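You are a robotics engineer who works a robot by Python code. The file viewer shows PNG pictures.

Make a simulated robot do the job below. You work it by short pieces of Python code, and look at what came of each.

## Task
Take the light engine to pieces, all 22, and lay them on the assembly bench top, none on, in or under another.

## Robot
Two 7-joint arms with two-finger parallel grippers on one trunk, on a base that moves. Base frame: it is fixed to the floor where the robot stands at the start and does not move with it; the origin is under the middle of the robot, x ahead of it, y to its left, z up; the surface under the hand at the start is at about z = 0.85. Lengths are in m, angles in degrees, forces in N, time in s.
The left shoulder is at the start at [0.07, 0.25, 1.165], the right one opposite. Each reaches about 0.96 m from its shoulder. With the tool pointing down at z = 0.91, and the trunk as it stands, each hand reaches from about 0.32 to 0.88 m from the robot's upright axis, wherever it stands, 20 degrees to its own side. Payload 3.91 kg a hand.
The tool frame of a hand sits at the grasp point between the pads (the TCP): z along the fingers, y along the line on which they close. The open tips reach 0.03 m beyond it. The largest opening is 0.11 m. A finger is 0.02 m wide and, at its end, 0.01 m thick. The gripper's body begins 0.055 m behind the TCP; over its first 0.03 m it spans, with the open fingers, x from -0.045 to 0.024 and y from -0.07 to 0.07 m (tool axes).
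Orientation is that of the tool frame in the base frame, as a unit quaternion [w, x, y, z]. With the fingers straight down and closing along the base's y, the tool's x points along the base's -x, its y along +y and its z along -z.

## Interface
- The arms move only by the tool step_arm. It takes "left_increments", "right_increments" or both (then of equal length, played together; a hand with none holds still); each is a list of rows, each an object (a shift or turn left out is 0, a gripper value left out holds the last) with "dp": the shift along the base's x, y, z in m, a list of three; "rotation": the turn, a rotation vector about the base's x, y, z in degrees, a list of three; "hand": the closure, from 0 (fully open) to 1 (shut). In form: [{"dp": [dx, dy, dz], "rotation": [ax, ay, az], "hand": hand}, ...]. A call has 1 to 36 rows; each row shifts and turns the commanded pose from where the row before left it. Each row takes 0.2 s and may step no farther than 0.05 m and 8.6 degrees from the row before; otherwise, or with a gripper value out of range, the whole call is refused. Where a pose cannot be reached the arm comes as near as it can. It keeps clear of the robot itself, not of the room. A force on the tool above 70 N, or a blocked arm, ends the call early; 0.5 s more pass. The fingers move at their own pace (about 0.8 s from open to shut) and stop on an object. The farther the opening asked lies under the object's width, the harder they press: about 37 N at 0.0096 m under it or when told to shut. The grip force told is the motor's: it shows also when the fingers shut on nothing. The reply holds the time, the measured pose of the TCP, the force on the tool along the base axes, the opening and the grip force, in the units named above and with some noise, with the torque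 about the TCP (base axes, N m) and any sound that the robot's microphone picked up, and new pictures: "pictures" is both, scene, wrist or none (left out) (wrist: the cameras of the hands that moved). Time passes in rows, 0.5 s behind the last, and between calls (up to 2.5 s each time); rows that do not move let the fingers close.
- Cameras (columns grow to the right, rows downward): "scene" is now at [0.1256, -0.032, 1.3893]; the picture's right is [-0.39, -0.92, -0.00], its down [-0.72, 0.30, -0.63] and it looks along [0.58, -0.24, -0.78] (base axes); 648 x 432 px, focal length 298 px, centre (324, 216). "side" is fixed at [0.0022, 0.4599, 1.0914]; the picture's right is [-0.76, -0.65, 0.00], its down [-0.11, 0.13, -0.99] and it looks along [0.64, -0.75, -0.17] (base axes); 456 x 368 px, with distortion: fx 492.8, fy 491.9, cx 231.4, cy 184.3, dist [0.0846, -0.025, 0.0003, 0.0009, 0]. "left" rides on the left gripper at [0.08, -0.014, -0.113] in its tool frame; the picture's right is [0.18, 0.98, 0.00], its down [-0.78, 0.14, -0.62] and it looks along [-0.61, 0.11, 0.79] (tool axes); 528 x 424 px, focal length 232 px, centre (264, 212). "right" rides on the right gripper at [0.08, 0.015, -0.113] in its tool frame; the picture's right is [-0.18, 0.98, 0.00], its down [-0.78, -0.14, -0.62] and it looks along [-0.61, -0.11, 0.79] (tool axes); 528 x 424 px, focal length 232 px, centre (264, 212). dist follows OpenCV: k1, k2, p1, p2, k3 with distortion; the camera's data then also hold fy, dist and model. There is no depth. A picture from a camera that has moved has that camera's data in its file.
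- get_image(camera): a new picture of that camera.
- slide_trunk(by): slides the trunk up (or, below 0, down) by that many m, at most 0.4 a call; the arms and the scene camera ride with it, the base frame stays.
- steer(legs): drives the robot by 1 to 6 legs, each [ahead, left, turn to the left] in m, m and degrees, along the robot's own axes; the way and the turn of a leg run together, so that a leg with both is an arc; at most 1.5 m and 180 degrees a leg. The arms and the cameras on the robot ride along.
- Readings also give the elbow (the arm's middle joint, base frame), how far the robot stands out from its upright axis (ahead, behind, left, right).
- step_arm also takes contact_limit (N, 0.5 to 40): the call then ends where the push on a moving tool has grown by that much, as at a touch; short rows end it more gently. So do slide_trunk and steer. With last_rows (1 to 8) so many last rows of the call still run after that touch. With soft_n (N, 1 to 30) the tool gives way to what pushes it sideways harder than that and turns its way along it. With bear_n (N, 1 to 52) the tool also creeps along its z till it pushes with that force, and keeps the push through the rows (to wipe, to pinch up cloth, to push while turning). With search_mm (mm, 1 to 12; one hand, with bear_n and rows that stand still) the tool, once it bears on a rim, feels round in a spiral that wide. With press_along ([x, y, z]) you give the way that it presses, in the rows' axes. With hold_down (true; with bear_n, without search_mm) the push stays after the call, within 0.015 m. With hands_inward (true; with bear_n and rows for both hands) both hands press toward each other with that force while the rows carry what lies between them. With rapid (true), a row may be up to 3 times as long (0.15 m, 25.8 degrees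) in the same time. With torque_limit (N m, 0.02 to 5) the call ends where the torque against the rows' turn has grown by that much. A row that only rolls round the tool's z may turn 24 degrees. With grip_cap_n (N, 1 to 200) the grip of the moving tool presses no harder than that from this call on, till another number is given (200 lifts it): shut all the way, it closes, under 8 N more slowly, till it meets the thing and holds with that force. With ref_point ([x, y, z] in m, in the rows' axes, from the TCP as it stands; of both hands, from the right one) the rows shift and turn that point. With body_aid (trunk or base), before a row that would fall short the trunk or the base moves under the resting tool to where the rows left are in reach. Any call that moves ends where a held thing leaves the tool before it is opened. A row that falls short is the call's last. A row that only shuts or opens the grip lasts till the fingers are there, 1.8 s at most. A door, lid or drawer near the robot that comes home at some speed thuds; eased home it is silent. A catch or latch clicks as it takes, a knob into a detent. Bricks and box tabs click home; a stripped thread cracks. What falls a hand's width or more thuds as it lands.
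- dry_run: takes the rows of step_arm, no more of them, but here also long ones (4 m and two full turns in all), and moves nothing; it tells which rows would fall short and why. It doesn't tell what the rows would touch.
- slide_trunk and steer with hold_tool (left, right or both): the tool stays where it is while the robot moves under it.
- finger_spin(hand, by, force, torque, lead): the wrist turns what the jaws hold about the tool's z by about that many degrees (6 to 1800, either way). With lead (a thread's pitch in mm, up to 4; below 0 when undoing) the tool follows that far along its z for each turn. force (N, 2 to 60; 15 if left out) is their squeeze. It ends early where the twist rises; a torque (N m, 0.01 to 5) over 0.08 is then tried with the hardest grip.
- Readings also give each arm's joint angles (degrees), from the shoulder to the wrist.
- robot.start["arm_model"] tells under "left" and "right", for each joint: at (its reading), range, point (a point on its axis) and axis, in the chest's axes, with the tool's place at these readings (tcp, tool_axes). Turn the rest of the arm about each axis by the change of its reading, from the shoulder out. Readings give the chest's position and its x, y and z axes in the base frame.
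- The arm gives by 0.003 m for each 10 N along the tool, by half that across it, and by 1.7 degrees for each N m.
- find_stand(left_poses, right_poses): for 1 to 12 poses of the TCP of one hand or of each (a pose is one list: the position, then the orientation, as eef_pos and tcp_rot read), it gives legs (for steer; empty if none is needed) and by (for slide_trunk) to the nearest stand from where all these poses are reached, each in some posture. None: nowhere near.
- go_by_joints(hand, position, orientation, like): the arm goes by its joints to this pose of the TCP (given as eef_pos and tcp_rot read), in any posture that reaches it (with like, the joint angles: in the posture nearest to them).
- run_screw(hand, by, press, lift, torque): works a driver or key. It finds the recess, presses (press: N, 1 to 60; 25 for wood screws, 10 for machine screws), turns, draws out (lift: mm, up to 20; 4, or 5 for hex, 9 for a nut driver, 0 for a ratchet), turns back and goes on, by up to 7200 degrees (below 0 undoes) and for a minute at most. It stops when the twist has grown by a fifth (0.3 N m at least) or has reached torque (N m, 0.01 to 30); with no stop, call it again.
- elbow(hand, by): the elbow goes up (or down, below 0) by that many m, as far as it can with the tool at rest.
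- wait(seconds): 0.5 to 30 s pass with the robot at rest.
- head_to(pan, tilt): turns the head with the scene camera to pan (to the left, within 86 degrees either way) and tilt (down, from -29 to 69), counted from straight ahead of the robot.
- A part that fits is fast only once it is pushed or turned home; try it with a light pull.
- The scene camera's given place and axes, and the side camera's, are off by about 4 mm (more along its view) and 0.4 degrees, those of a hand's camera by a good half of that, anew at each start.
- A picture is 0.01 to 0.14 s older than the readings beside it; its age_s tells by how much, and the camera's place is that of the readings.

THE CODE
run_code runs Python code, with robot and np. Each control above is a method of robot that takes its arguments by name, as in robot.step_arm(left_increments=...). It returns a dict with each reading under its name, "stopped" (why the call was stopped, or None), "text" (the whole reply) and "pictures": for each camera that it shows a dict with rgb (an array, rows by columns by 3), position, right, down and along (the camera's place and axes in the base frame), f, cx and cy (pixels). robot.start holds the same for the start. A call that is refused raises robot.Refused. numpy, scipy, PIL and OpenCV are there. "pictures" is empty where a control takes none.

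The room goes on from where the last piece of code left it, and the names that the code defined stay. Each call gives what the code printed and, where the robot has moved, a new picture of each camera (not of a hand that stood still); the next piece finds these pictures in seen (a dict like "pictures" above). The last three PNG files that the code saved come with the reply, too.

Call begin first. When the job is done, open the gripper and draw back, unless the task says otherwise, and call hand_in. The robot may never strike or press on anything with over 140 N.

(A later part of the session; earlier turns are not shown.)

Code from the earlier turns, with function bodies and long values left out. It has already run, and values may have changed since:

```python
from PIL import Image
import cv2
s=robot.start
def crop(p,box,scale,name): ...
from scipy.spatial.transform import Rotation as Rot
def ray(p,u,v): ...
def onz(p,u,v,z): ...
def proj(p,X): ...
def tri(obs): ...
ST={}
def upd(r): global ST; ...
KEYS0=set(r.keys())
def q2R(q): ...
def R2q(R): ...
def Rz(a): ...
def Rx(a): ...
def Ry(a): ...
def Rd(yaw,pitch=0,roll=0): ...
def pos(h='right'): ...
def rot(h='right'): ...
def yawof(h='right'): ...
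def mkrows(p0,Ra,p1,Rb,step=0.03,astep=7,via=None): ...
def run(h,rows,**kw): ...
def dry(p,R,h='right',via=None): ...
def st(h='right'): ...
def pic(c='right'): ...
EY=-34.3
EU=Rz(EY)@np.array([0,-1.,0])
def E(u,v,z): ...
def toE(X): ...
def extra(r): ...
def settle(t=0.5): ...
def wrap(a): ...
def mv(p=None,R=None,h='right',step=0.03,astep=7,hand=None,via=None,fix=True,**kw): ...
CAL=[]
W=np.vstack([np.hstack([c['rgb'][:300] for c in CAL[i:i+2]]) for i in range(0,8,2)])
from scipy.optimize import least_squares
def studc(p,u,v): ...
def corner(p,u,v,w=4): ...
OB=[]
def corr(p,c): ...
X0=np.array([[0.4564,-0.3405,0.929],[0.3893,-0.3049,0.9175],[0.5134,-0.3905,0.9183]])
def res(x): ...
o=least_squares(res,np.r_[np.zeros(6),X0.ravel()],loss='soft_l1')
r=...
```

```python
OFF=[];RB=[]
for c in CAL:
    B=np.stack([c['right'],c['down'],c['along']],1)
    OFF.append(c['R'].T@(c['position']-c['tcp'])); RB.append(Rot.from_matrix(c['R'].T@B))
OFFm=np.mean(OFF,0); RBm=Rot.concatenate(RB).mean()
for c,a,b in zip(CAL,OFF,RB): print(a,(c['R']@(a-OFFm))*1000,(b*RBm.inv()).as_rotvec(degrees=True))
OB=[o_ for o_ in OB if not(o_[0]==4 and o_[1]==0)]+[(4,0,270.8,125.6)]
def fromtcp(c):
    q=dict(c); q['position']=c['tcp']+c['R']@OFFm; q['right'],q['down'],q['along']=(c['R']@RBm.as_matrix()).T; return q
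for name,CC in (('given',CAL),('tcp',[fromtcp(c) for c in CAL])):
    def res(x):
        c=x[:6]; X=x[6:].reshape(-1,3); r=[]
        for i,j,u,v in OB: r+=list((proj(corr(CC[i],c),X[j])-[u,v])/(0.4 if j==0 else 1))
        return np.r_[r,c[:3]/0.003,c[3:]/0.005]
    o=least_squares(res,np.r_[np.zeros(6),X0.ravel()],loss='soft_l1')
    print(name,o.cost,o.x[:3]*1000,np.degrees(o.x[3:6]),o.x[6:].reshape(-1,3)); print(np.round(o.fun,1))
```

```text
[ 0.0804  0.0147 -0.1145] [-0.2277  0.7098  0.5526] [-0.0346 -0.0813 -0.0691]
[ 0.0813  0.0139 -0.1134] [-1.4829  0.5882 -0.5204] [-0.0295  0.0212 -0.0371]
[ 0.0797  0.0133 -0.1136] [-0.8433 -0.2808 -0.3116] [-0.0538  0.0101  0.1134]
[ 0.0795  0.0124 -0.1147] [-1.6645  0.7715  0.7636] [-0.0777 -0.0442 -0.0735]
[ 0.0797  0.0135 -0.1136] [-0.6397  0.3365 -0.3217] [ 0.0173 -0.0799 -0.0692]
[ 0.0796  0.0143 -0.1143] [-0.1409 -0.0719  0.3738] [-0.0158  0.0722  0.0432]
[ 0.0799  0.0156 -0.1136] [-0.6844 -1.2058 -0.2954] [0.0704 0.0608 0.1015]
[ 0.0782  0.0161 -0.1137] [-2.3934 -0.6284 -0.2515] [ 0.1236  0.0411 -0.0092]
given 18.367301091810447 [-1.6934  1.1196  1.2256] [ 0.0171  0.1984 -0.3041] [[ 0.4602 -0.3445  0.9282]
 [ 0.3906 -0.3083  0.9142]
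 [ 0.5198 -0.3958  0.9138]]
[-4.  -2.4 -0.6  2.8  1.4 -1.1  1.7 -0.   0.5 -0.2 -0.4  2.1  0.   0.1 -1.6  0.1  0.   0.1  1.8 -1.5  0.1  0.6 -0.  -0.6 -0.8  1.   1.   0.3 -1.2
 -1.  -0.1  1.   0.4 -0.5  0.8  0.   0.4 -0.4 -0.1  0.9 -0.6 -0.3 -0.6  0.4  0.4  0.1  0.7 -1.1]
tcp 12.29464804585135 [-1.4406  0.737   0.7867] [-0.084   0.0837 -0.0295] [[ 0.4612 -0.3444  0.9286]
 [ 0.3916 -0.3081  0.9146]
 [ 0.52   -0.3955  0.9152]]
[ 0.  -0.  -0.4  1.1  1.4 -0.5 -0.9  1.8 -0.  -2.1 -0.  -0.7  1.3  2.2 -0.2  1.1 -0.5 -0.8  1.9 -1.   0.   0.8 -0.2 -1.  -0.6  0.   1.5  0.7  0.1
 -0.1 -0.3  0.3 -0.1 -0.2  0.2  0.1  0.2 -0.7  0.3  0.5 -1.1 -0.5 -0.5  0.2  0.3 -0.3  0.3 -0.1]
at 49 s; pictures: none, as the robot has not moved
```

```python
CC_=o.x[:6].copy()
def pic(c='right'):
    r=robot.get_image(camera=c); p=r['pictures'][c]
    if c=='right':
        p['tcp']=pos(c); p['R']=rot(c); p['raw']={k:p[k] for k in('position','right','down','along')}
        p=corr(fromtcp(p),CC_)
    return p
BY=-20.7
BO=np.array([0.435,0.112,0]); BA=Rz(BY)@np.array([0,-1.,0]); BB=Rz(BY)@np.array([1.,0,0])
def B(a,b,z): return BO+a*BA+b*BB+np.array([0,0,z])
def toB(X): X=np.asarray(X)-BO; return np.stack([X@BA,X@BB,X[...,2]],-1)
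mv(B(0.62,0.25,1.03),Rd(BY),via=[0,0,193.6]); st()
mv(B(0.62,0.25,0.895),Rd(BY),hand=0.7); st()
r=run('right',[{'dp':[0,0,-0.002]}]*12,contact_limit=3); st()
settle(); st()
```

```text
off by [ 0.0013 -0.0004  0.0003] 0.32
right p [ 0.451  -0.5567  1.0303] yaw -20.5 z [-0.0036  0.0027 -1.    ] F [0.0, -0.2, -0.4] M [0.0, 0.01, 0.0] w 0.1099 ff 0.0 q [-4.9, 91.9, 12.3, 107.4, -85.9, 96.5, -141.7]
  off by [-0.     -0.0011 -0.0003] 0.64
right p [ 0.4497 -0.5574  0.8947] yaw -21.1 z [-0.0086 -0.0025 -1.    ] F [-0.7, -0.3, 0.3] M [-0.03, 0.01, -0.03] w 0.0335 ff 0.0 q [-26.1, 96.2, 9.3, 106.6, -89.6, 72.4, -140.6]
STOPPED: stopped in row 9 (right hand): the force on the tool changed by as much as was asked; the commanded pose now lies on the row's line, as far along as the tool got
  >> stopped in row 9 (right hand): the force on the tool changed by as much as was asked; the commanded pose now lies on the row's line, as far along as the tool got
right p [ 0.4508 -0.557   0.8806] yaw -21.0 z [-0.0086 -0.0025 -1.    ] F [-1.0, -0.1, 0.6] M [0.05, 0.0, 0.02] w 0.0335 ff 0.1 q [-29.7, 97.9, 9.6, 106.0, -88.9, 68.9, -140.5]
right p [ 0.4509 -0.5574  0.8806] yaw -21.0 z [-0.0086 -0.0025 -1.    ] F [-1.0, 0.6, 1.3] M [0.09, 0.0, 0.01] w 0.0333 ff 0.1 q [-29.6, 97.8, 9.5, 106.0, -88.9, 68.9, -140.7]
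at 66 s; pictures: scene, right, side
```

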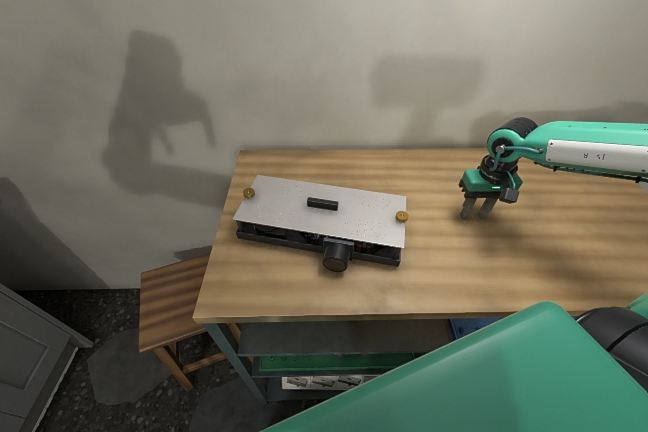

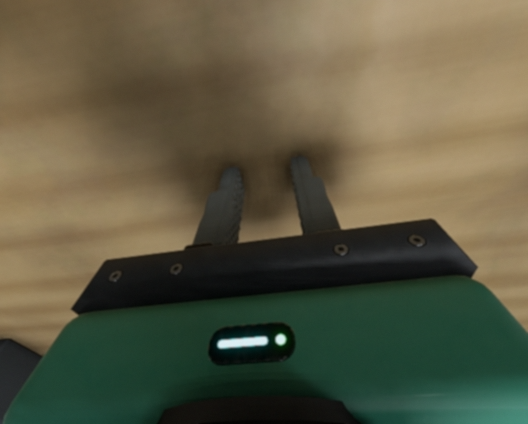

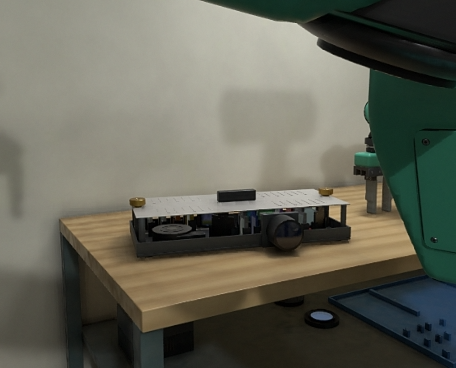

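```python
TZ=0.8505
def opening(w): return float(np.clip(1-w/0.11,0,1))
def grip(w,h='right',**kw):
    r=run(h,[{'hand':opening(w)}],**kw); settle(0.5); return ST[h+'_grip_width']
def zoom(p,X,half,scale,name=None,marks=[]):
    u,v=proj(p,X) if len(X)==3 else X
    box=(int(u-half),int(v-half),int(u-half)+2*half,int(v-half)+2*half)
    im=Image.fromarray(p['rgb']).crop(box).resize((int(2*half*scale),)*2,Image.BICUBIC)
    a=np.array(im)
    for m in marks:
        uu,vv=proj(p,m); cv2.drawMarker(a,(int((uu+.5-box[0])*scale),int((vv+.5-box[1])*scale)),(255,0,0),cv2.MARKER_CROSS,8,1)
    if name: Image.fromarray(a).save(name)
    return a
mv(pos()+[0,0,0.11],hand=opening(0.05))
NR=np.array([0.4608,-0.3445,0.9285])
mv([NR[0],NR[1],0.99],Rd(EY-90)); st()
mv([NR[0],NR[1],0.965],Rd(EY-90)); st()
p=pic(); print(onz(p,*studc(p,*proj(p,NR)),NR[2]))
mv([NR[0],NR[1],0.948],Rd(EY-90),step=0.004,contact_limit=5); st()
p=pic(); print(onz(p,*studc(p,*proj(p,NR)),NR[2])); zoom(p,NR,80,5,'a.png')
q=pic('side'); zoom(q,NR,50,8,'b.png')
```

```text
off by [-0.0012  0.0005 -0.0002] 0.2
right p [ 0.4614 -0.3446  0.99  ] yaw -124.3 z [ 0.0019 -0.0035 -1.    ] F [-0.5, -1.0, 0.5] M [0.01, 0.02, 0.01] w 0.0506 ff 0.1 q [-33.9, 125.9, 22.4, 123.9, -73.1, 60.7, -8.7]
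  off by [-0.0003 -0.0008  0.0009] 0.27
right p [ 0.4605 -0.3453  0.9659] yaw -124.1 z [-0.0018 -0.0009 -1.    ] F [0.0, 0.0, 0.4] M [0.03, -0.03, 0.03] w 0.0506 ff 0.1 q [-37.2, 126.7, 21.7, 123.8, -75.5, 57.6, -7.4]
[ 0.4601 -0.3456  0.9285]
right p [ 0.4614 -0.3448  0.9474] yaw -124.2 z [-0.0053 -0.0028 -1.    ] F [-0.3, 0.8, 0.6] M [-0.01, -0.01, 0.01] w 0.0506 ff 0.0 q [-39.7, 127.3, 21.3, 123.7, -77.3, 55.4, -6.4]
[ 0.4614 -0.3448  0.9285]
at 86 s; pictures: scene, right, side, a.png, b.png
```

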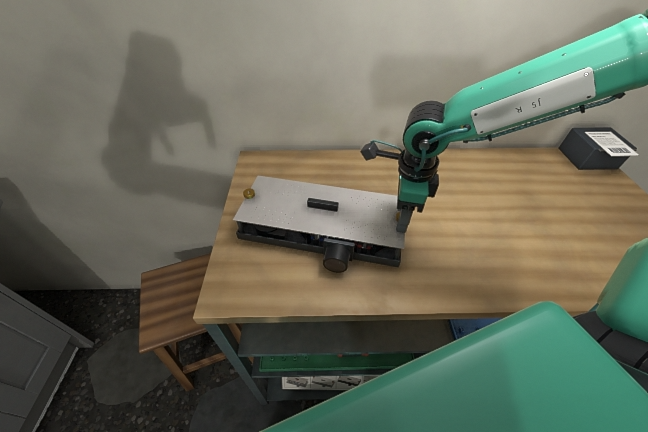

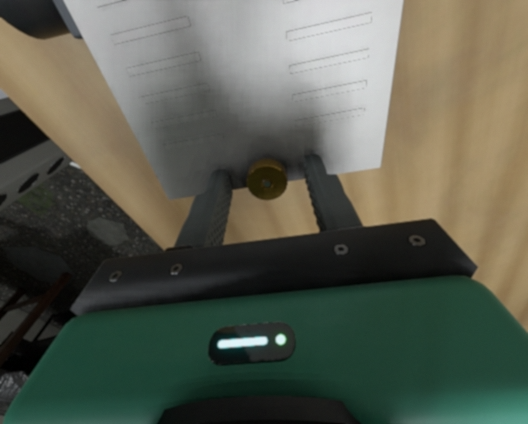

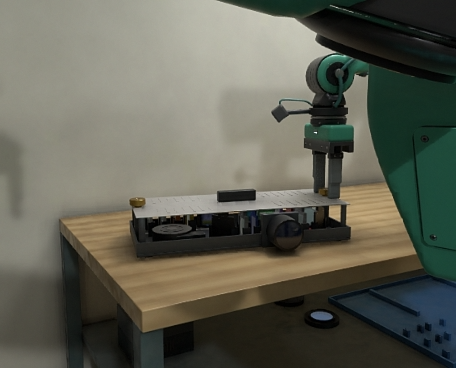

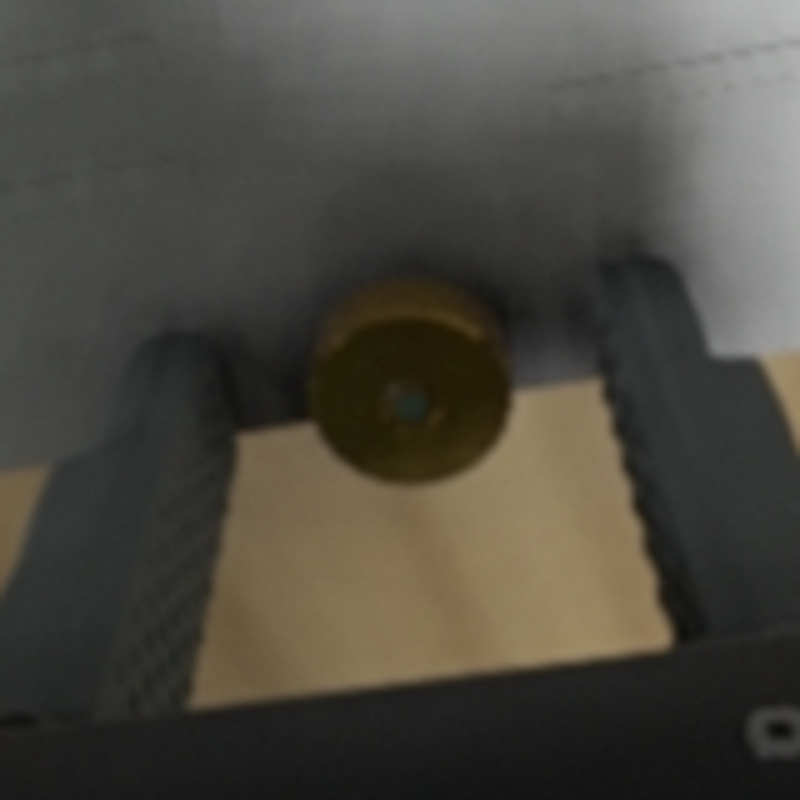

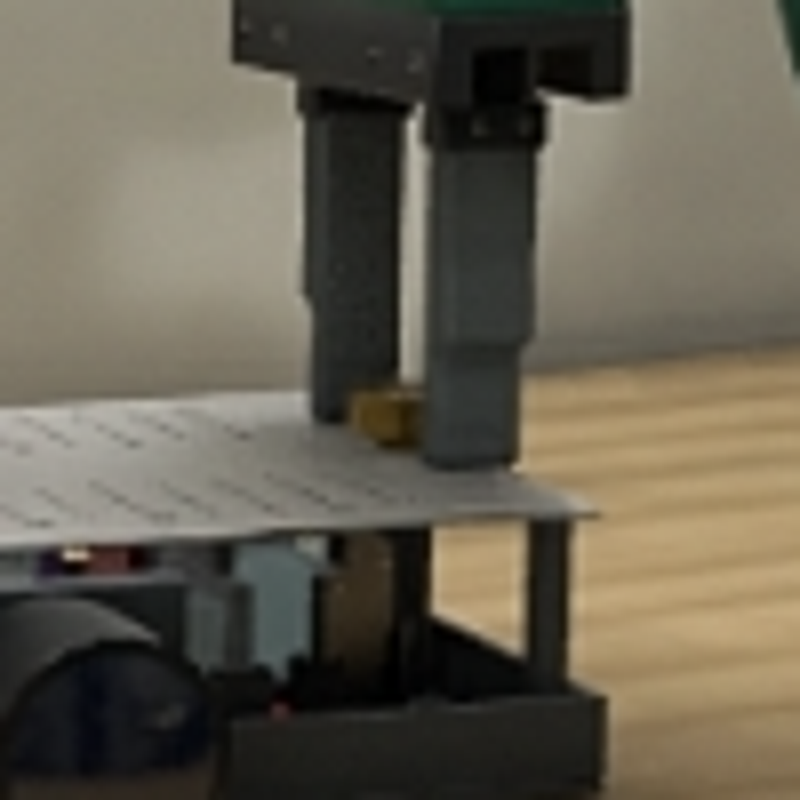

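```python
r=robot.finger_spin(hand='right',by=-360,force=15,lead=-0.8); upd(r); extra(r); st()
p=pic(); zoom(p,NR,80,5,'a.png')
q=pic('side'); zoom(q,NR,50,8,'b.png')
```

```text
>> fingers rolled: -360.0
  >> strokes: 4
right p [ 0.4595 -0.3437  0.9503] yaw -124.3 z [-0.0053 -0.0028 -1.    ] F [0.7, -0.3, -0.7] M [0.0, 0.02, 0.01] w 0.0391 ff 0.1 q [-36.2, 133.5, 14.9, 123.8, -72.6, 49.0, -8.5]
at 120 s; pictures: scene, right, side, a.png, b.png
```

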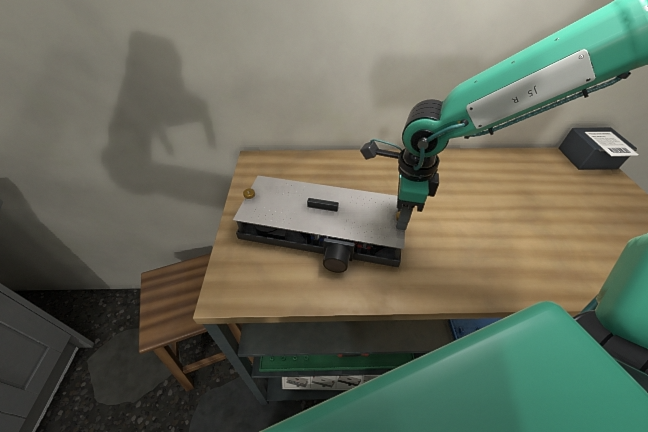

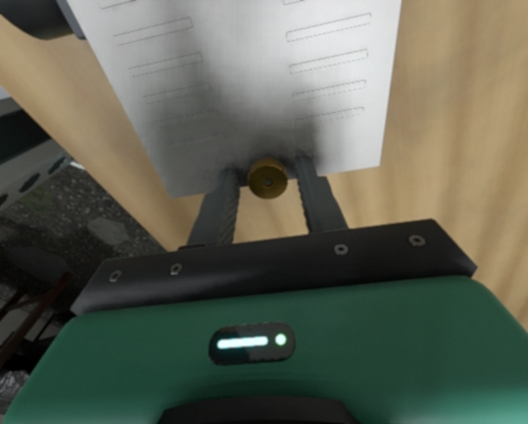

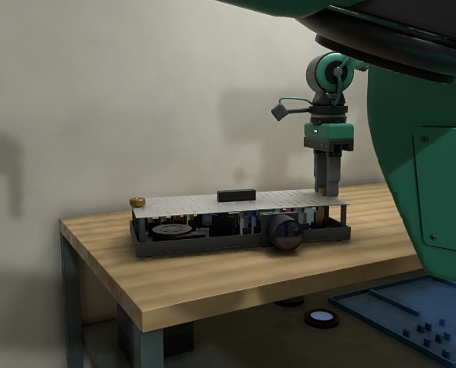

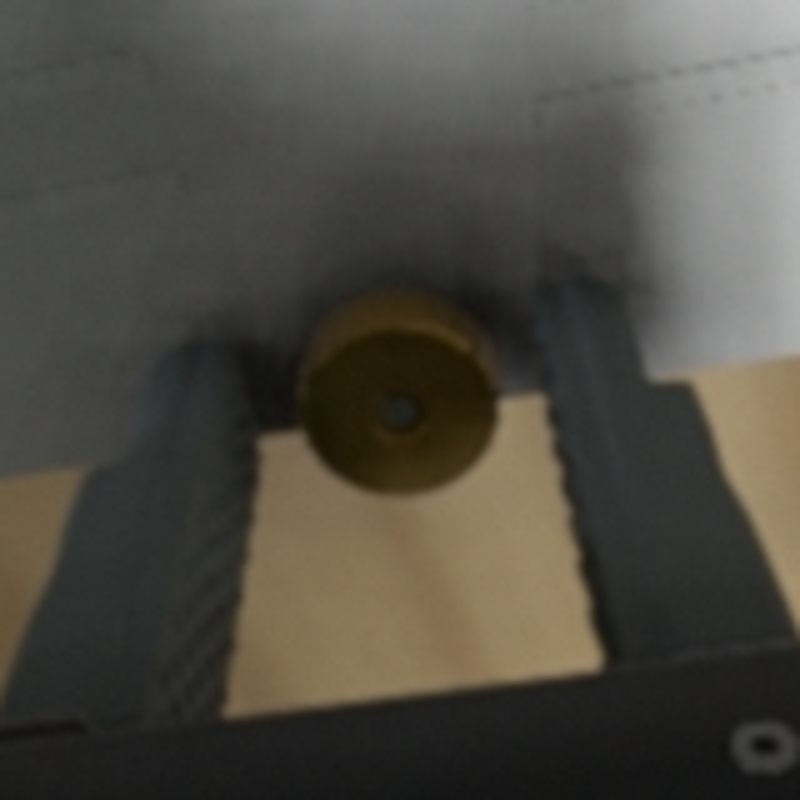

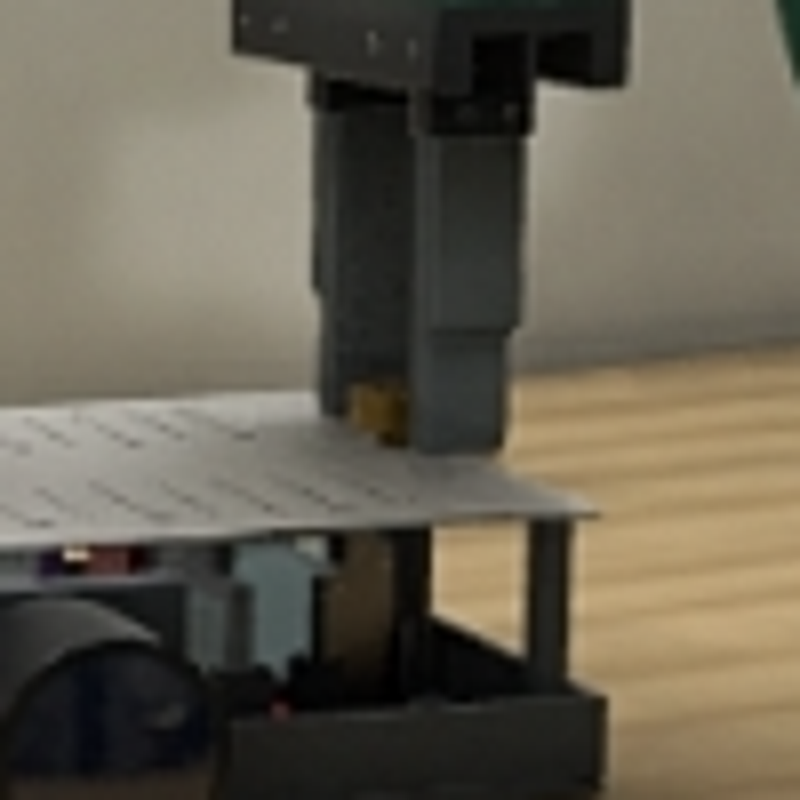

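```python
mv([0.4606,-0.3445,0.9488],Rd(EY-90),step=0.004); st()
r=robot.finger_spin(hand='right',by=-1080,force=15,lead=-1.0); upd(r); extra(r); st()
p=pic(); zoom(p,NR,80,5,'a.png')
q=pic('side'); zoom(q,NR,50,8,'b.png')
```

```text
off by [0.0003 0.0009 0.0006] 0.48
right p [ 0.4609 -0.3436  0.9494] yaw -124.2 z [ 0.002 -0.008 -1.   ] F [0.0, -1.0, -0.1] M [0.01, 0.02, -0.01] w 0.0391 ff 0.1 q [-36.3, 133.6, 14.7, 123.8, -73.1, 48.7, -8.2]
  >> fingers rolled: -1040.0
  >> strokes: 7
right p [ 0.4605 -0.3443  0.9536] yaw 16.8 z [ 0.0043 -0.0014 -1.    ] F [-0.1, 0.4, -0.3] M [-0.02, 0.0, 0.01] w 0.0393 ff 0.1 q [-41.0, 124.2, 25.2, 123.9, -79.0, 59.3, -146.6]
at 194 s; pictures: scene, right, side, a.png, b.png
```

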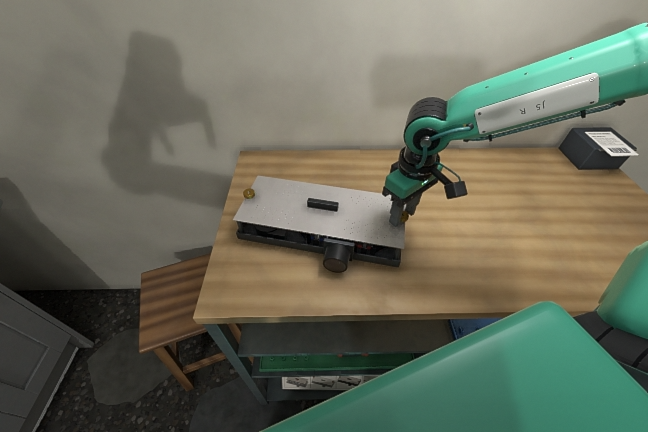

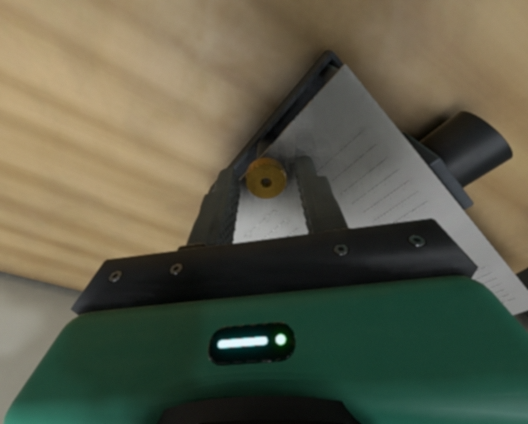

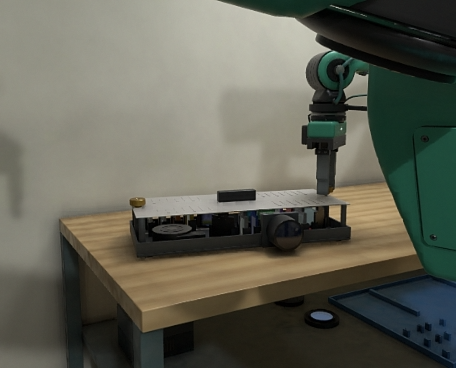

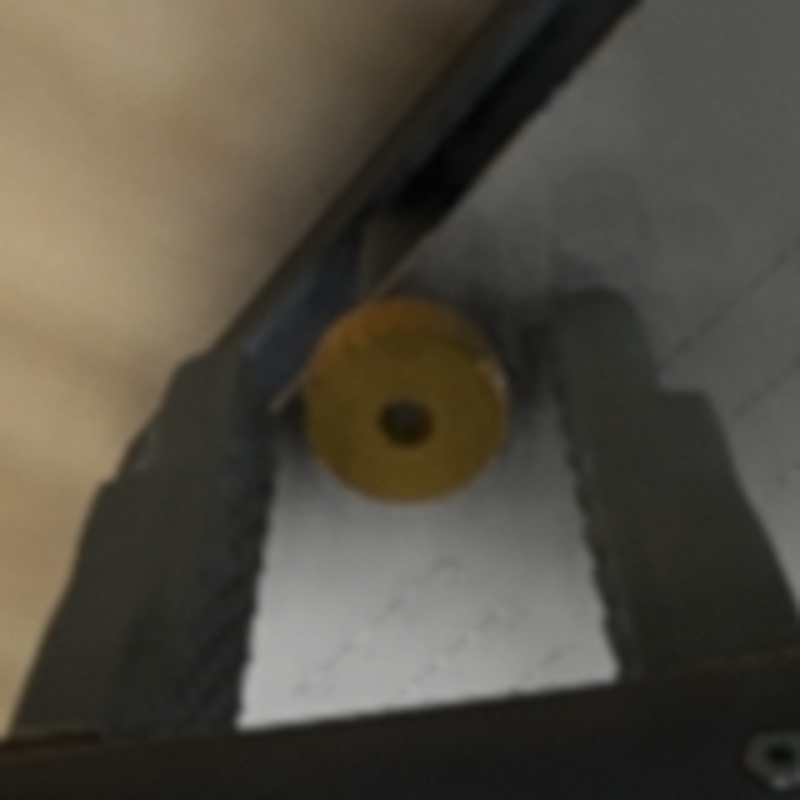

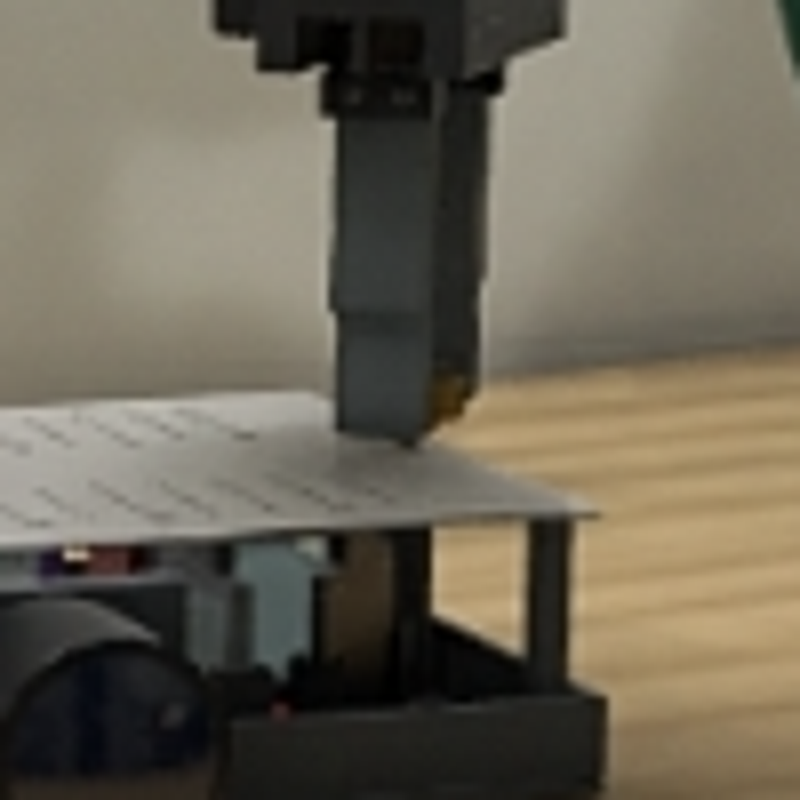

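```python
print(r['text'][:200], [k for k in r.keys() if k not in KEYS0])
mv([0.4606,-0.3445,0.9518],Rd(EY-90),step=0.004); st()
r=robot.finger_spin(hand='right',by=-1080,force=15,lead=-1.0); upd(r); extra(r); st()
p=pic(); zoom(p,NR,80,5,'a.png')
q=pic('side'); zoom(q,NR,50,8,'b.png')
```

```text
t: 194.1
left_eef_pos: [0.5002, 0.3036, 1.1717]
left_tcp_rot: [0.0, -0.001, 1.0, 0.0]
left_force: [0.4, -0.4, -0.3]
left_mean force: [-0.08, -0.01, 0.0]
left_moment: [0.0, 0.02, 0.01]
left_grip_width: ['left_mean force', 'right_mean force', 'fingers rolled', 'strokes']
right p [ 0.4599 -0.3444  0.9512] yaw -124.2 z [-0.0036  0.0026 -1.    ] F [0.2, -0.1, 0.2] M [0.0, -0.02, 0.0] w 0.0393 ff 0.0 q [-36.4, 132.4, 15.6, 123.6, -72.8, 49.9, -8.9]
STOPPED: it has come off its thread and is still held
  >> fingers rolled: -140.0
  >> strokes: 2
  >> stopped: it has come off its thread and is still held
right p [ 0.4617 -0.3438  0.9565] yaw 15.9 z [-0.0074 -0.0051 -1.    ] F [-0.6, 0.6, -0.4] M [0.0, 0.01, 0.0] w 0.0245 ff 13.8 q [-41.7, 123.5, 26.7, 123.5, -78.7, 61.0, -146.1]
at 210 s; pictures: scene, right, side, a.png, b.png
```

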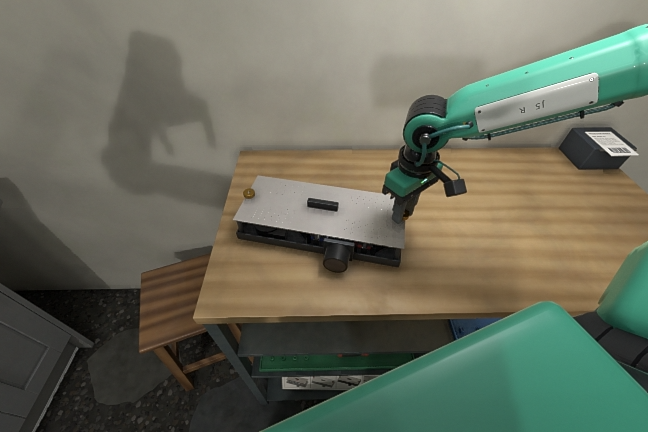

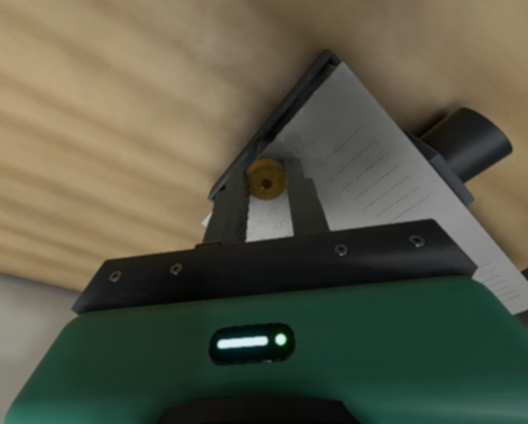

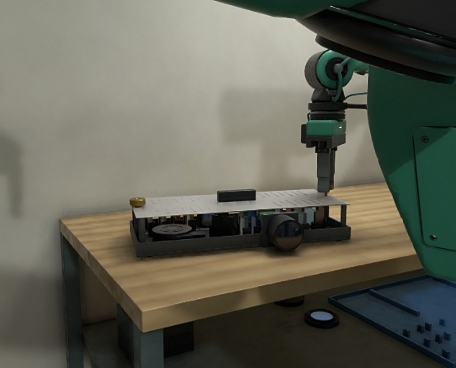

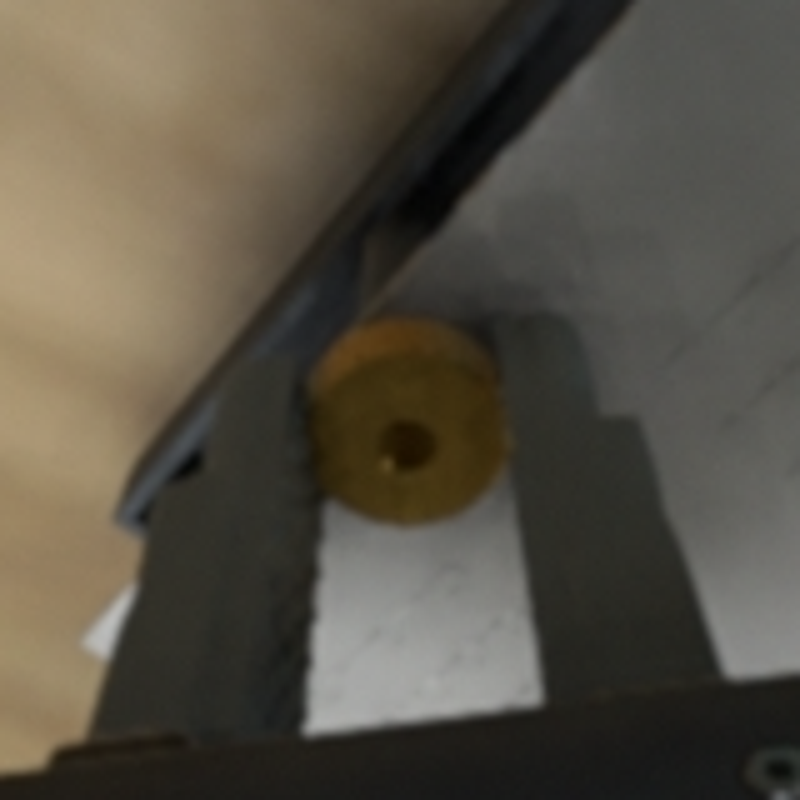

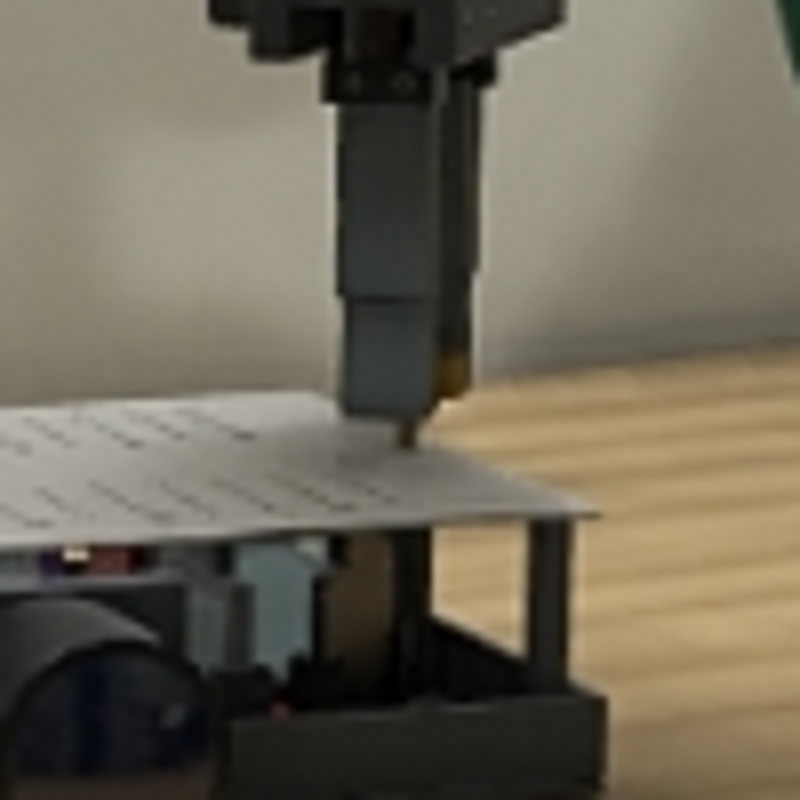

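```python
def lift(dz,lim=6,step=0.002,h='right'):
    n=int(np.ceil(abs(dz)/step)); r=run(h,[{'dp':[0,0,dz/n]}]*n,contact_limit=lim); 
    sp=r['stopped']; settle(0.5); return sp
def extra(r):
    base=('t:','left_','right_','trunk travel','robot x','stands out','chest ','head pan','left joints allow','right joints allow','stopped in row')
    for l in r['text'].split('\n'):
        if not l.startswith(base) and l.strip(): print('  >>',l)
def upd(r):
    global ST
    ST=r
    if r.get('stopped'): print('STOPPED:',r['stopped'][:110])
    return r
lift(0.02); st()
mv(pos()+[0,0,0.03]); 
mv(B(0.50,0.44,1.0),Rd(BY)); st()
mv(B(0.50,0.44,TZ+0.03+0.012),Rd(BY)); st()
lift(-0.014,lim=2.5,step=0.001); st()
p=pic(); zoom(p,(264,180),80,5,'a.png')
```

```text
right p [ 0.4624 -0.3437  0.9761] yaw 15.9 z [-0.0096 -0.0034 -0.9999] F [-0.3, 0.3, 0.5] M [0.0, -0.03, -0.02] w 0.0245 ff 35.8 q [-39.0, 123.1, 27.3, 123.5, -76.3, 63.4, -147.1]
right p [ 0.6694 -0.5112  1.0005] yaw -20.7 z [ 0.002  -0.0004 -1.    ] F [-0.3, 0.0, -0.1] M [0.02, 0.0, -0.05] w 0.0245 ff 35.1 q [-56.2, 133.1, 31.9, 71.0, -56.6, 69.7, -153.0]
right p [ 0.6692 -0.5108  0.8928] yaw -20.7 z [ 0.  0. -1.] F [0.5, 0.2, -1.0] M [0.01, 0.0, 0.01] w 0.0245 ff 35.1 q [-65.6, 135.8, 27.6, 69.9, -53.1, 57.7, -154.4]
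STOPPED: stopped in row 14 (right hand): the force on the tool changed by as much as was asked; the commanded pose now 
right p [ 0.6703 -0.5104  0.8806] yaw -20.7 z [-0.002   0.0004 -1.    ] F [1.1, 0.0, 0.2] M [-0.02, 0.0, 0.02] w 0.0245 ff 35.5 q [-65.7, 138.6, 22.7, 69.1, -47.5, 54.6, -156.9]
at 229 s; pictures: scene, right, side, a.png
```

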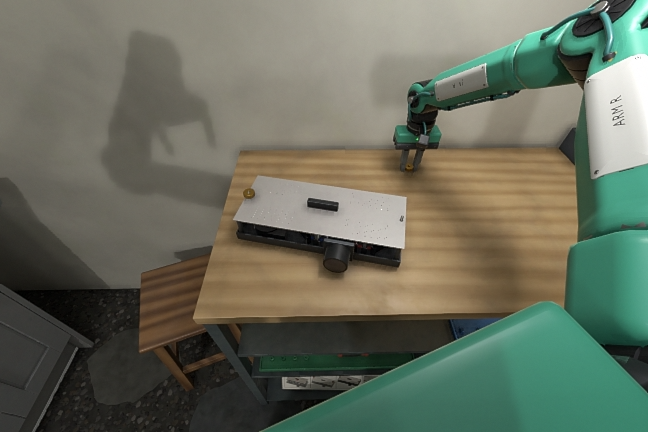

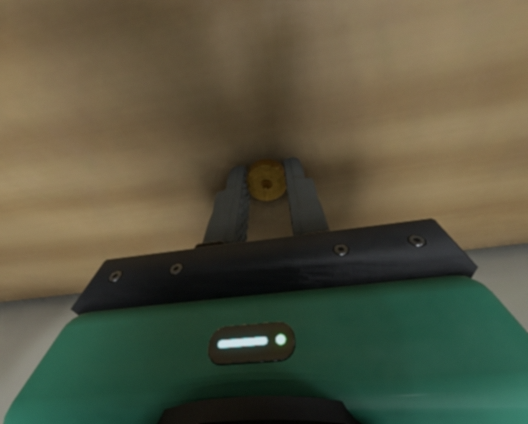

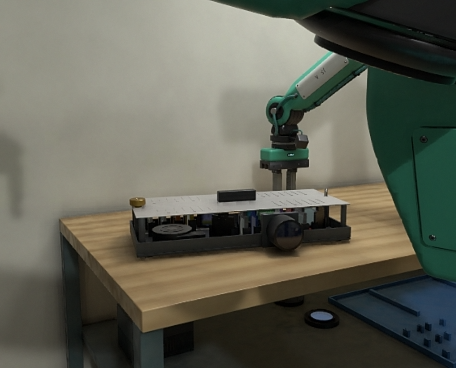

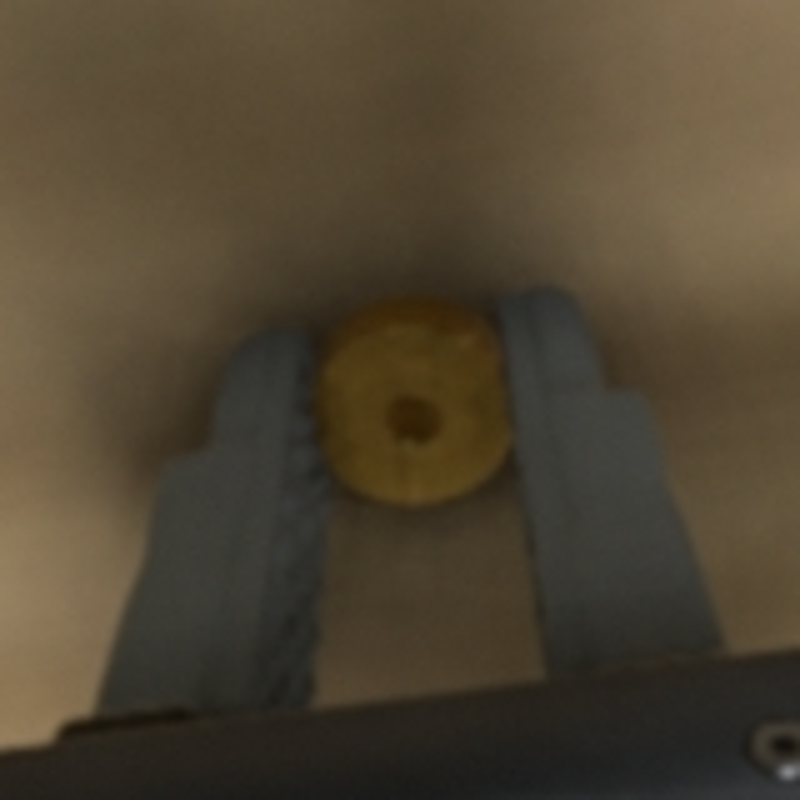

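```python
grip(0.05)
mv(pos()+[0,0,0.12]); st(); print(ST['right_elbow'])
r=robot.elbow(hand='right',by=-0.15); upd(r); extra(r); st(); print(ST['right_elbow'])
NL=np.array([0.4608,-0.3445,0.9285])-0.346*EU
print(NL,dry([NL[0],NL[1],1.0],Rd(EY-90)))
print(dry([NL[0],NL[1],1.0],Rd(EY)))
```

```text
off by [ 0.0013 -0.0009  0.0001] 0.0
right p [ 0.6701 -0.512   1.    ] yaw -20.7 z [-0.002   0.0004 -1.    ] F [-0.1, 0.4, -0.5] M [-0.01, 0.01, 0.02] w 0.0503 ff 0.0 q [-53.7, 136.9, 24.0, 70.8, -49.4, 66.5, -155.8]
[0.3223, -0.5151, 1.3295]
  >> right hand out of reach, approached as far as the arm can: row 1
right p [ 0.67   -0.5123  0.9998] yaw -20.7 z [-0.002   0.0004 -1.    ] F [0.3, -0.3, 0.4] M [0.02, 0.0, 0.0] w 0.0503 ff 0.3 q [-65.8, 126.6, 52.6, 70.8, -70.5, 78.7, -148.4]
[0.3095, -0.5632, 1.2591]
[ 0.6558 -0.0587  0.9285] right hand would fall short: row 9, 10, 11, 12, 13 (row 9: joint 1, 2 at its end (1 is at the shoulder); short by 0.025 m and 5.0 degrees; another posture of the arm reaches the last pose; with body_aid the robot looks for a place from which the rows are in reach)
right hand would fall short: row 7, 8, 9, 10 (row 7: joint 1, 2 at its end (1 is at the shoulder); short by 0.027 m and 1.0 degrees; another posture of the arm reaches the last pose; with body_aid the robot looks for a place from which the rows are in reach)
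at 236 s; pictures: scene, right, side
```

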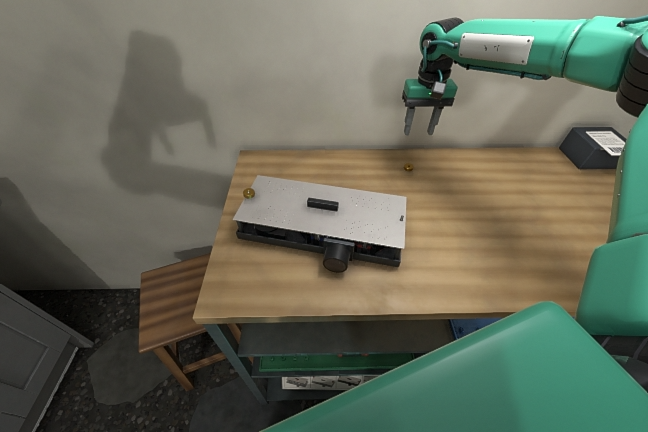

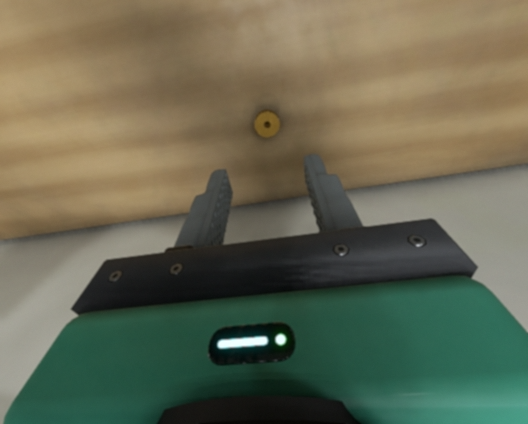

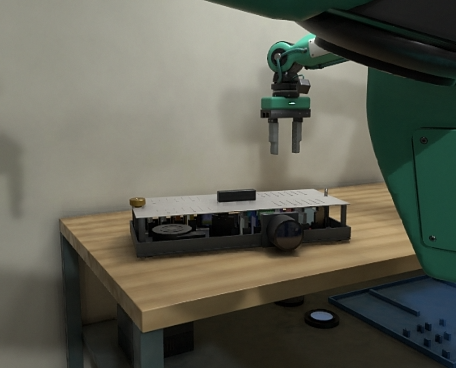

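```python
AM=s['arm_model']
def fk(q,h='right',dz=0):
    m=AM[h]; R=np.eye(3); t=np.zeros(3); pts=[]
    for i in range(7):
        a=np.array(m['axis'][i]); a=a/np.linalg.norm(a); p=np.array(m['point'][i])
        pts.append(R@p+t)
        Ri=Rot.from_rotvec(a*np.radians(q[i]-m['at'][i])).as_matrix()
        t=R@(p-Ri@p)+t; R=R@Ri
    C=np.array(ST['chest axes']).T; c=np.array(ST['chest position'])+[0,0,dz]
    return C@(R@m['tcp']+t)+c, C@R@np.array(m['tool_axes']).T, np.array(pts)@C.T+c
print(fk(ST['right_joint angles']),pos(),rot())
def ik(p,R,q0,h='right',dz=0,w=0.02):
    rg=np.array(AM[h]['range']); mid=rg.mean(1); hf=(rg[:,1]-rg[:,0])/2
    def f(q):
        a,b,_=fk(q,h,dz); return np.r_[(a-p)*100,Rot.from_matrix(b@R.T).as_rotvec()*20,w*((q-mid)/hf)**3]
    o=least_squares(f,np.clip(q0,rg[:,0]+1,rg[:,1]-1),bounds=(rg[:,0],rg[:,1]),max_nfev=60)
    return o.x,np.linalg.norm(o.fun[:6]),np.min(np.minimum(o.x-rg[:,0],rg[:,1]-o.x)),fk(o.x,h,dz)[2][3]
for dz in(0,0.15):
  print('dz',dz)
  for nm,p in dict(nl=E(-0.17,0,0.93),c=E(0,0,0.9),nr=E(0.17,0,0.9),b1=B(0.55,0.08,0.88),b2=B(0.55,0.44,0.88),b3=B(0.85,0.08,0.88),b4=B(0.95,0.3,0.9)).items():
    q,e,mg,el=ik(p,Rd(EY-60),np.array([70,50,-70,90,80,-90,0.]),dz=dz,w=0.3); print(nm,np.round(q),round(e,3),round(mg),el)
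```

```text
(array([ 0.6658, -0.5099,  1.0034]), array([[-0.9346,  0.3558, -0.0004],
       [ 0.3558,  0.9346, -0.0009],
       [ 0.    , -0.001 , -1.    ]]), array([[ 0.0705, -0.1719,  1.1672],
       [ 0.0705, -0.2475,  1.1673],
       [ 0.1358, -0.3438,  1.1967],
       [ 0.3046, -0.5591,  1.2595],
       [ 0.4234, -0.5557,  1.2428],
       [ 0.6659, -0.5097,  1.1934],
       [ 0.6659, -0.5097,  1.1384]])) [ 0.67   -0.5123  0.9998] [[-0.9352  0.354  -0.002 ]
 [ 0.354   0.9352  0.0004]
 [ 0.002  -0.0004 -1.    ]]
dz 0
nl [ 90.  20. -98.  81.  92. -83. 155.] 0.004 17 [ 0.4526 -0.3675  1.1673]
c [ 84.  45. -93. 107.  83. -84. 157.] 0.004 15 [ 0.3669 -0.5147  1.1329]
nr [ 74.  70. -84. 123.  80. -85. 147.] 0.004 21 [ 0.2177 -0.6178  1.1269]
b1 [ 25. 101. -51. 137.  78. -65. 137.] 0.007 7 [ 0.056  -0.6432  1.2279]
b2 [ 72.  59. -75.  66.  82. -85. 101.] 0.002 30 [ 0.2838 -0.5804  1.1032]
b3 [ 48. 120. -87. 106. 103. -52.  77.] 0.001 27 [-0.0658 -0.6026  1.293 ]
b4 [ 39.  88. -50.  52.  95. -80.  57.] 0.002 35 [ 0.1009 -0.6465  1.1509]
dz 0.15
nl [ 66.  18. -82.  74.  68. -84. 150.] 0.003 22 [ 0.4263 -0.3496  1.1644]
c [ 53.  40. -73.  98.  61. -86. 149.] 0.003 23 [ 0.3278 -0.4889  1.1277]
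nr [ 36.  62. -61. 113.  61. -81. 141.] 0.003 31 [ 0.1983 -0.593   1.16  ]
b1 [ -3.  84. -40. 125.  57. -60. 140.] 0.004 19 [ 0.0833 -0.6443  1.2645]
b2 [ 58.  51. -71.  54.  78. -73.  96.] 0.001 42 [ 0.2991 -0.5472  1.1819]
b3 [ 20. 104. -83.  96. 107. -28.  77.] 0.002 43 [ 0.0458 -0.6397  1.3946]
b4 [ 25.  73. -36.  37.  89. -72.  51.] 0.002 35 [ 0.1394 -0.6265  1.2076]
at 236 s; pictures: none, as the robot has not moved
```

```python
mv(B(0.55,0.2,1.05),Rd(EY-30)); st()
r=robot.slide_trunk(by=0.12); upd(r); extra(r); settle(); st()
tp=E(0.1,0,1.15); tR=Rd(EY-60)
q,e,mg,el=ik(tp,tR,np.array([60,55,-70,100,-110,80,-30.]),w=0.3); print(q,e,mg,el)
r=robot.go_by_joints(hand='right',position=tp.tolist(),orientation=R2q(tR),like=q.tolist()); upd(r); extra(r); settle(); st(); print(ST['right_elbow'])
print(dry([NL[0],NL[1],0.95],Rd(EY-90)))
```

```text
off by [-0.0012 -0.001  -0.0012] 0.51
right p [ 0.4265 -0.4742  1.0488] yaw -64.3 z [-0.0089  0.0009 -1.    ] F [-0.8, 0.6, -0.1] M [-0.01, -0.03, 0.03] w 0.0503 ff 0.1 q [-16.3, 95.3, 25.0, 119.0, -81.2, 95.2, -84.6]
right p [ 0.4268 -0.4737  1.1689] yaw -64.3 z [-0.0089  0.0009 -1.    ] F [0.3, 0.1, 1.1] M [0.0, 0.03, 0.0] w 0.0503 ff 0.0 q [-19.2, 94.5, 28.2, 119.1, -81.7, 95.9, -84.5]
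[ 105.3771   59.4003 -100.2742  118.0591  -81.6551   88.9867  -27.815 ] 0.0017360985541764321 25.940893317990316 [ 0.2841 -0.5832  1.3436]
right p [ 0.4973 -0.2799  1.1501] yaw -94.3 z [-0.0015 -0.0014 -1.    ] F [0.6, -0.5, -0.6] M [-0.03, 0.01, -0.02] w 0.0503 ff 0.0 q [-66.3, 121.4, 75.3, 117.7, -76.6, 89.6, -28.4]
[0.2762, -0.5792, 1.3431]
right hand would fall short: row 4, 5, 6, 7 (row 4: joint 1, 2 at its end (1 is at the shoulder); short by 0.023 m and 2.0 degrees; another posture of the arm reaches the last pose; with body_aid the robot looks for a place from which the rows are in reach)
at 250 s; pictures: scene, right, left, side
```

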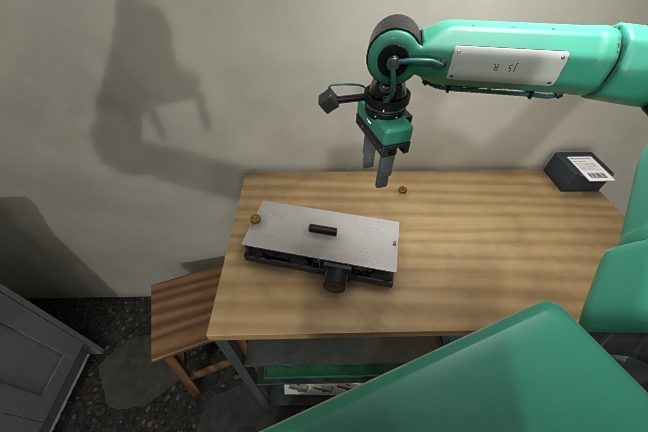

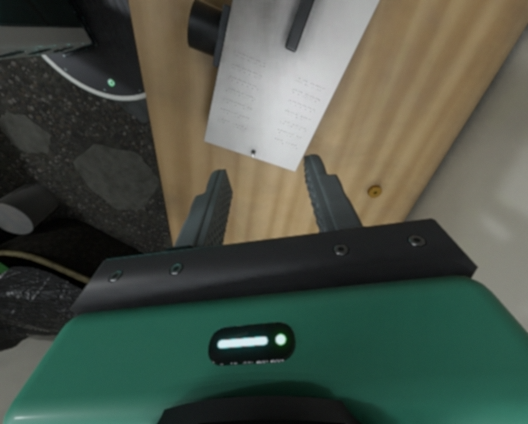

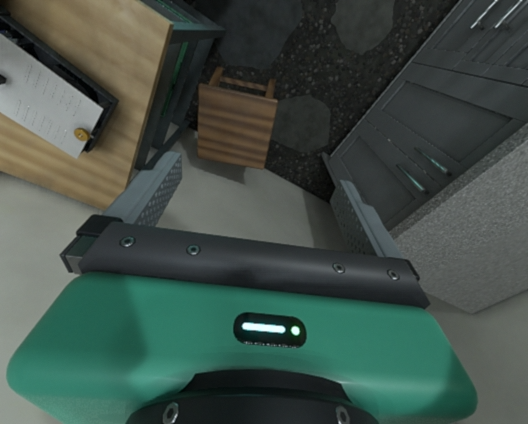

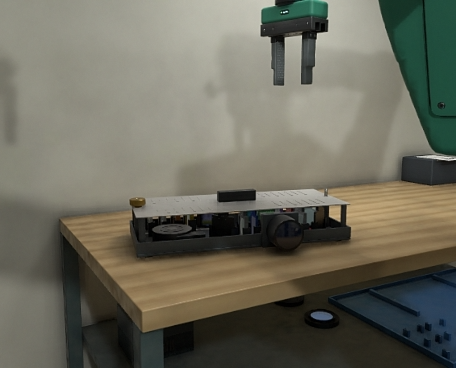

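```python
mv(B(0.58,0.14,1.05),Rd(EY-60)); st(); print(ST['right_elbow'])
r=robot.elbow(hand='right',by=-0.12); upd(r); extra(r); st(); print(ST['right_elbow'])
print(dry([NL[0],NL[1],1.0],Rd(EY-90)))
```

```text
off by [ 0.0019 -0.0003 -0.0003] 0.37
right p [ 0.3628 -0.4803  1.0497] yaw -94.2 z [ 0.0055 -0.003  -1.    ] F [-0.1, 0.5, -0.6] M [0.04, 0.01, -0.02] w 0.0503 ff 0.1 q [-45.5, 77.7, 47.2, 128.9, -96.4, 95.9, -56.2]
[0.029, -0.6445, 1.2026]
right p [ 0.3628 -0.4799  1.0495] yaw -94.5 z [ 0.0058  0.0026 -1.    ] F [0.3, 0.8, 0.2] M [-0.02, 0.01, -0.01] w 0.0503 ff 0.0 q [-12.9, 62.3, 27.0, 129.0, -105.1, 115.2, -59.8]
[0.049, -0.6078, 1.0848]
every row is in reach
at 256 s; pictures: scene, right, side
```

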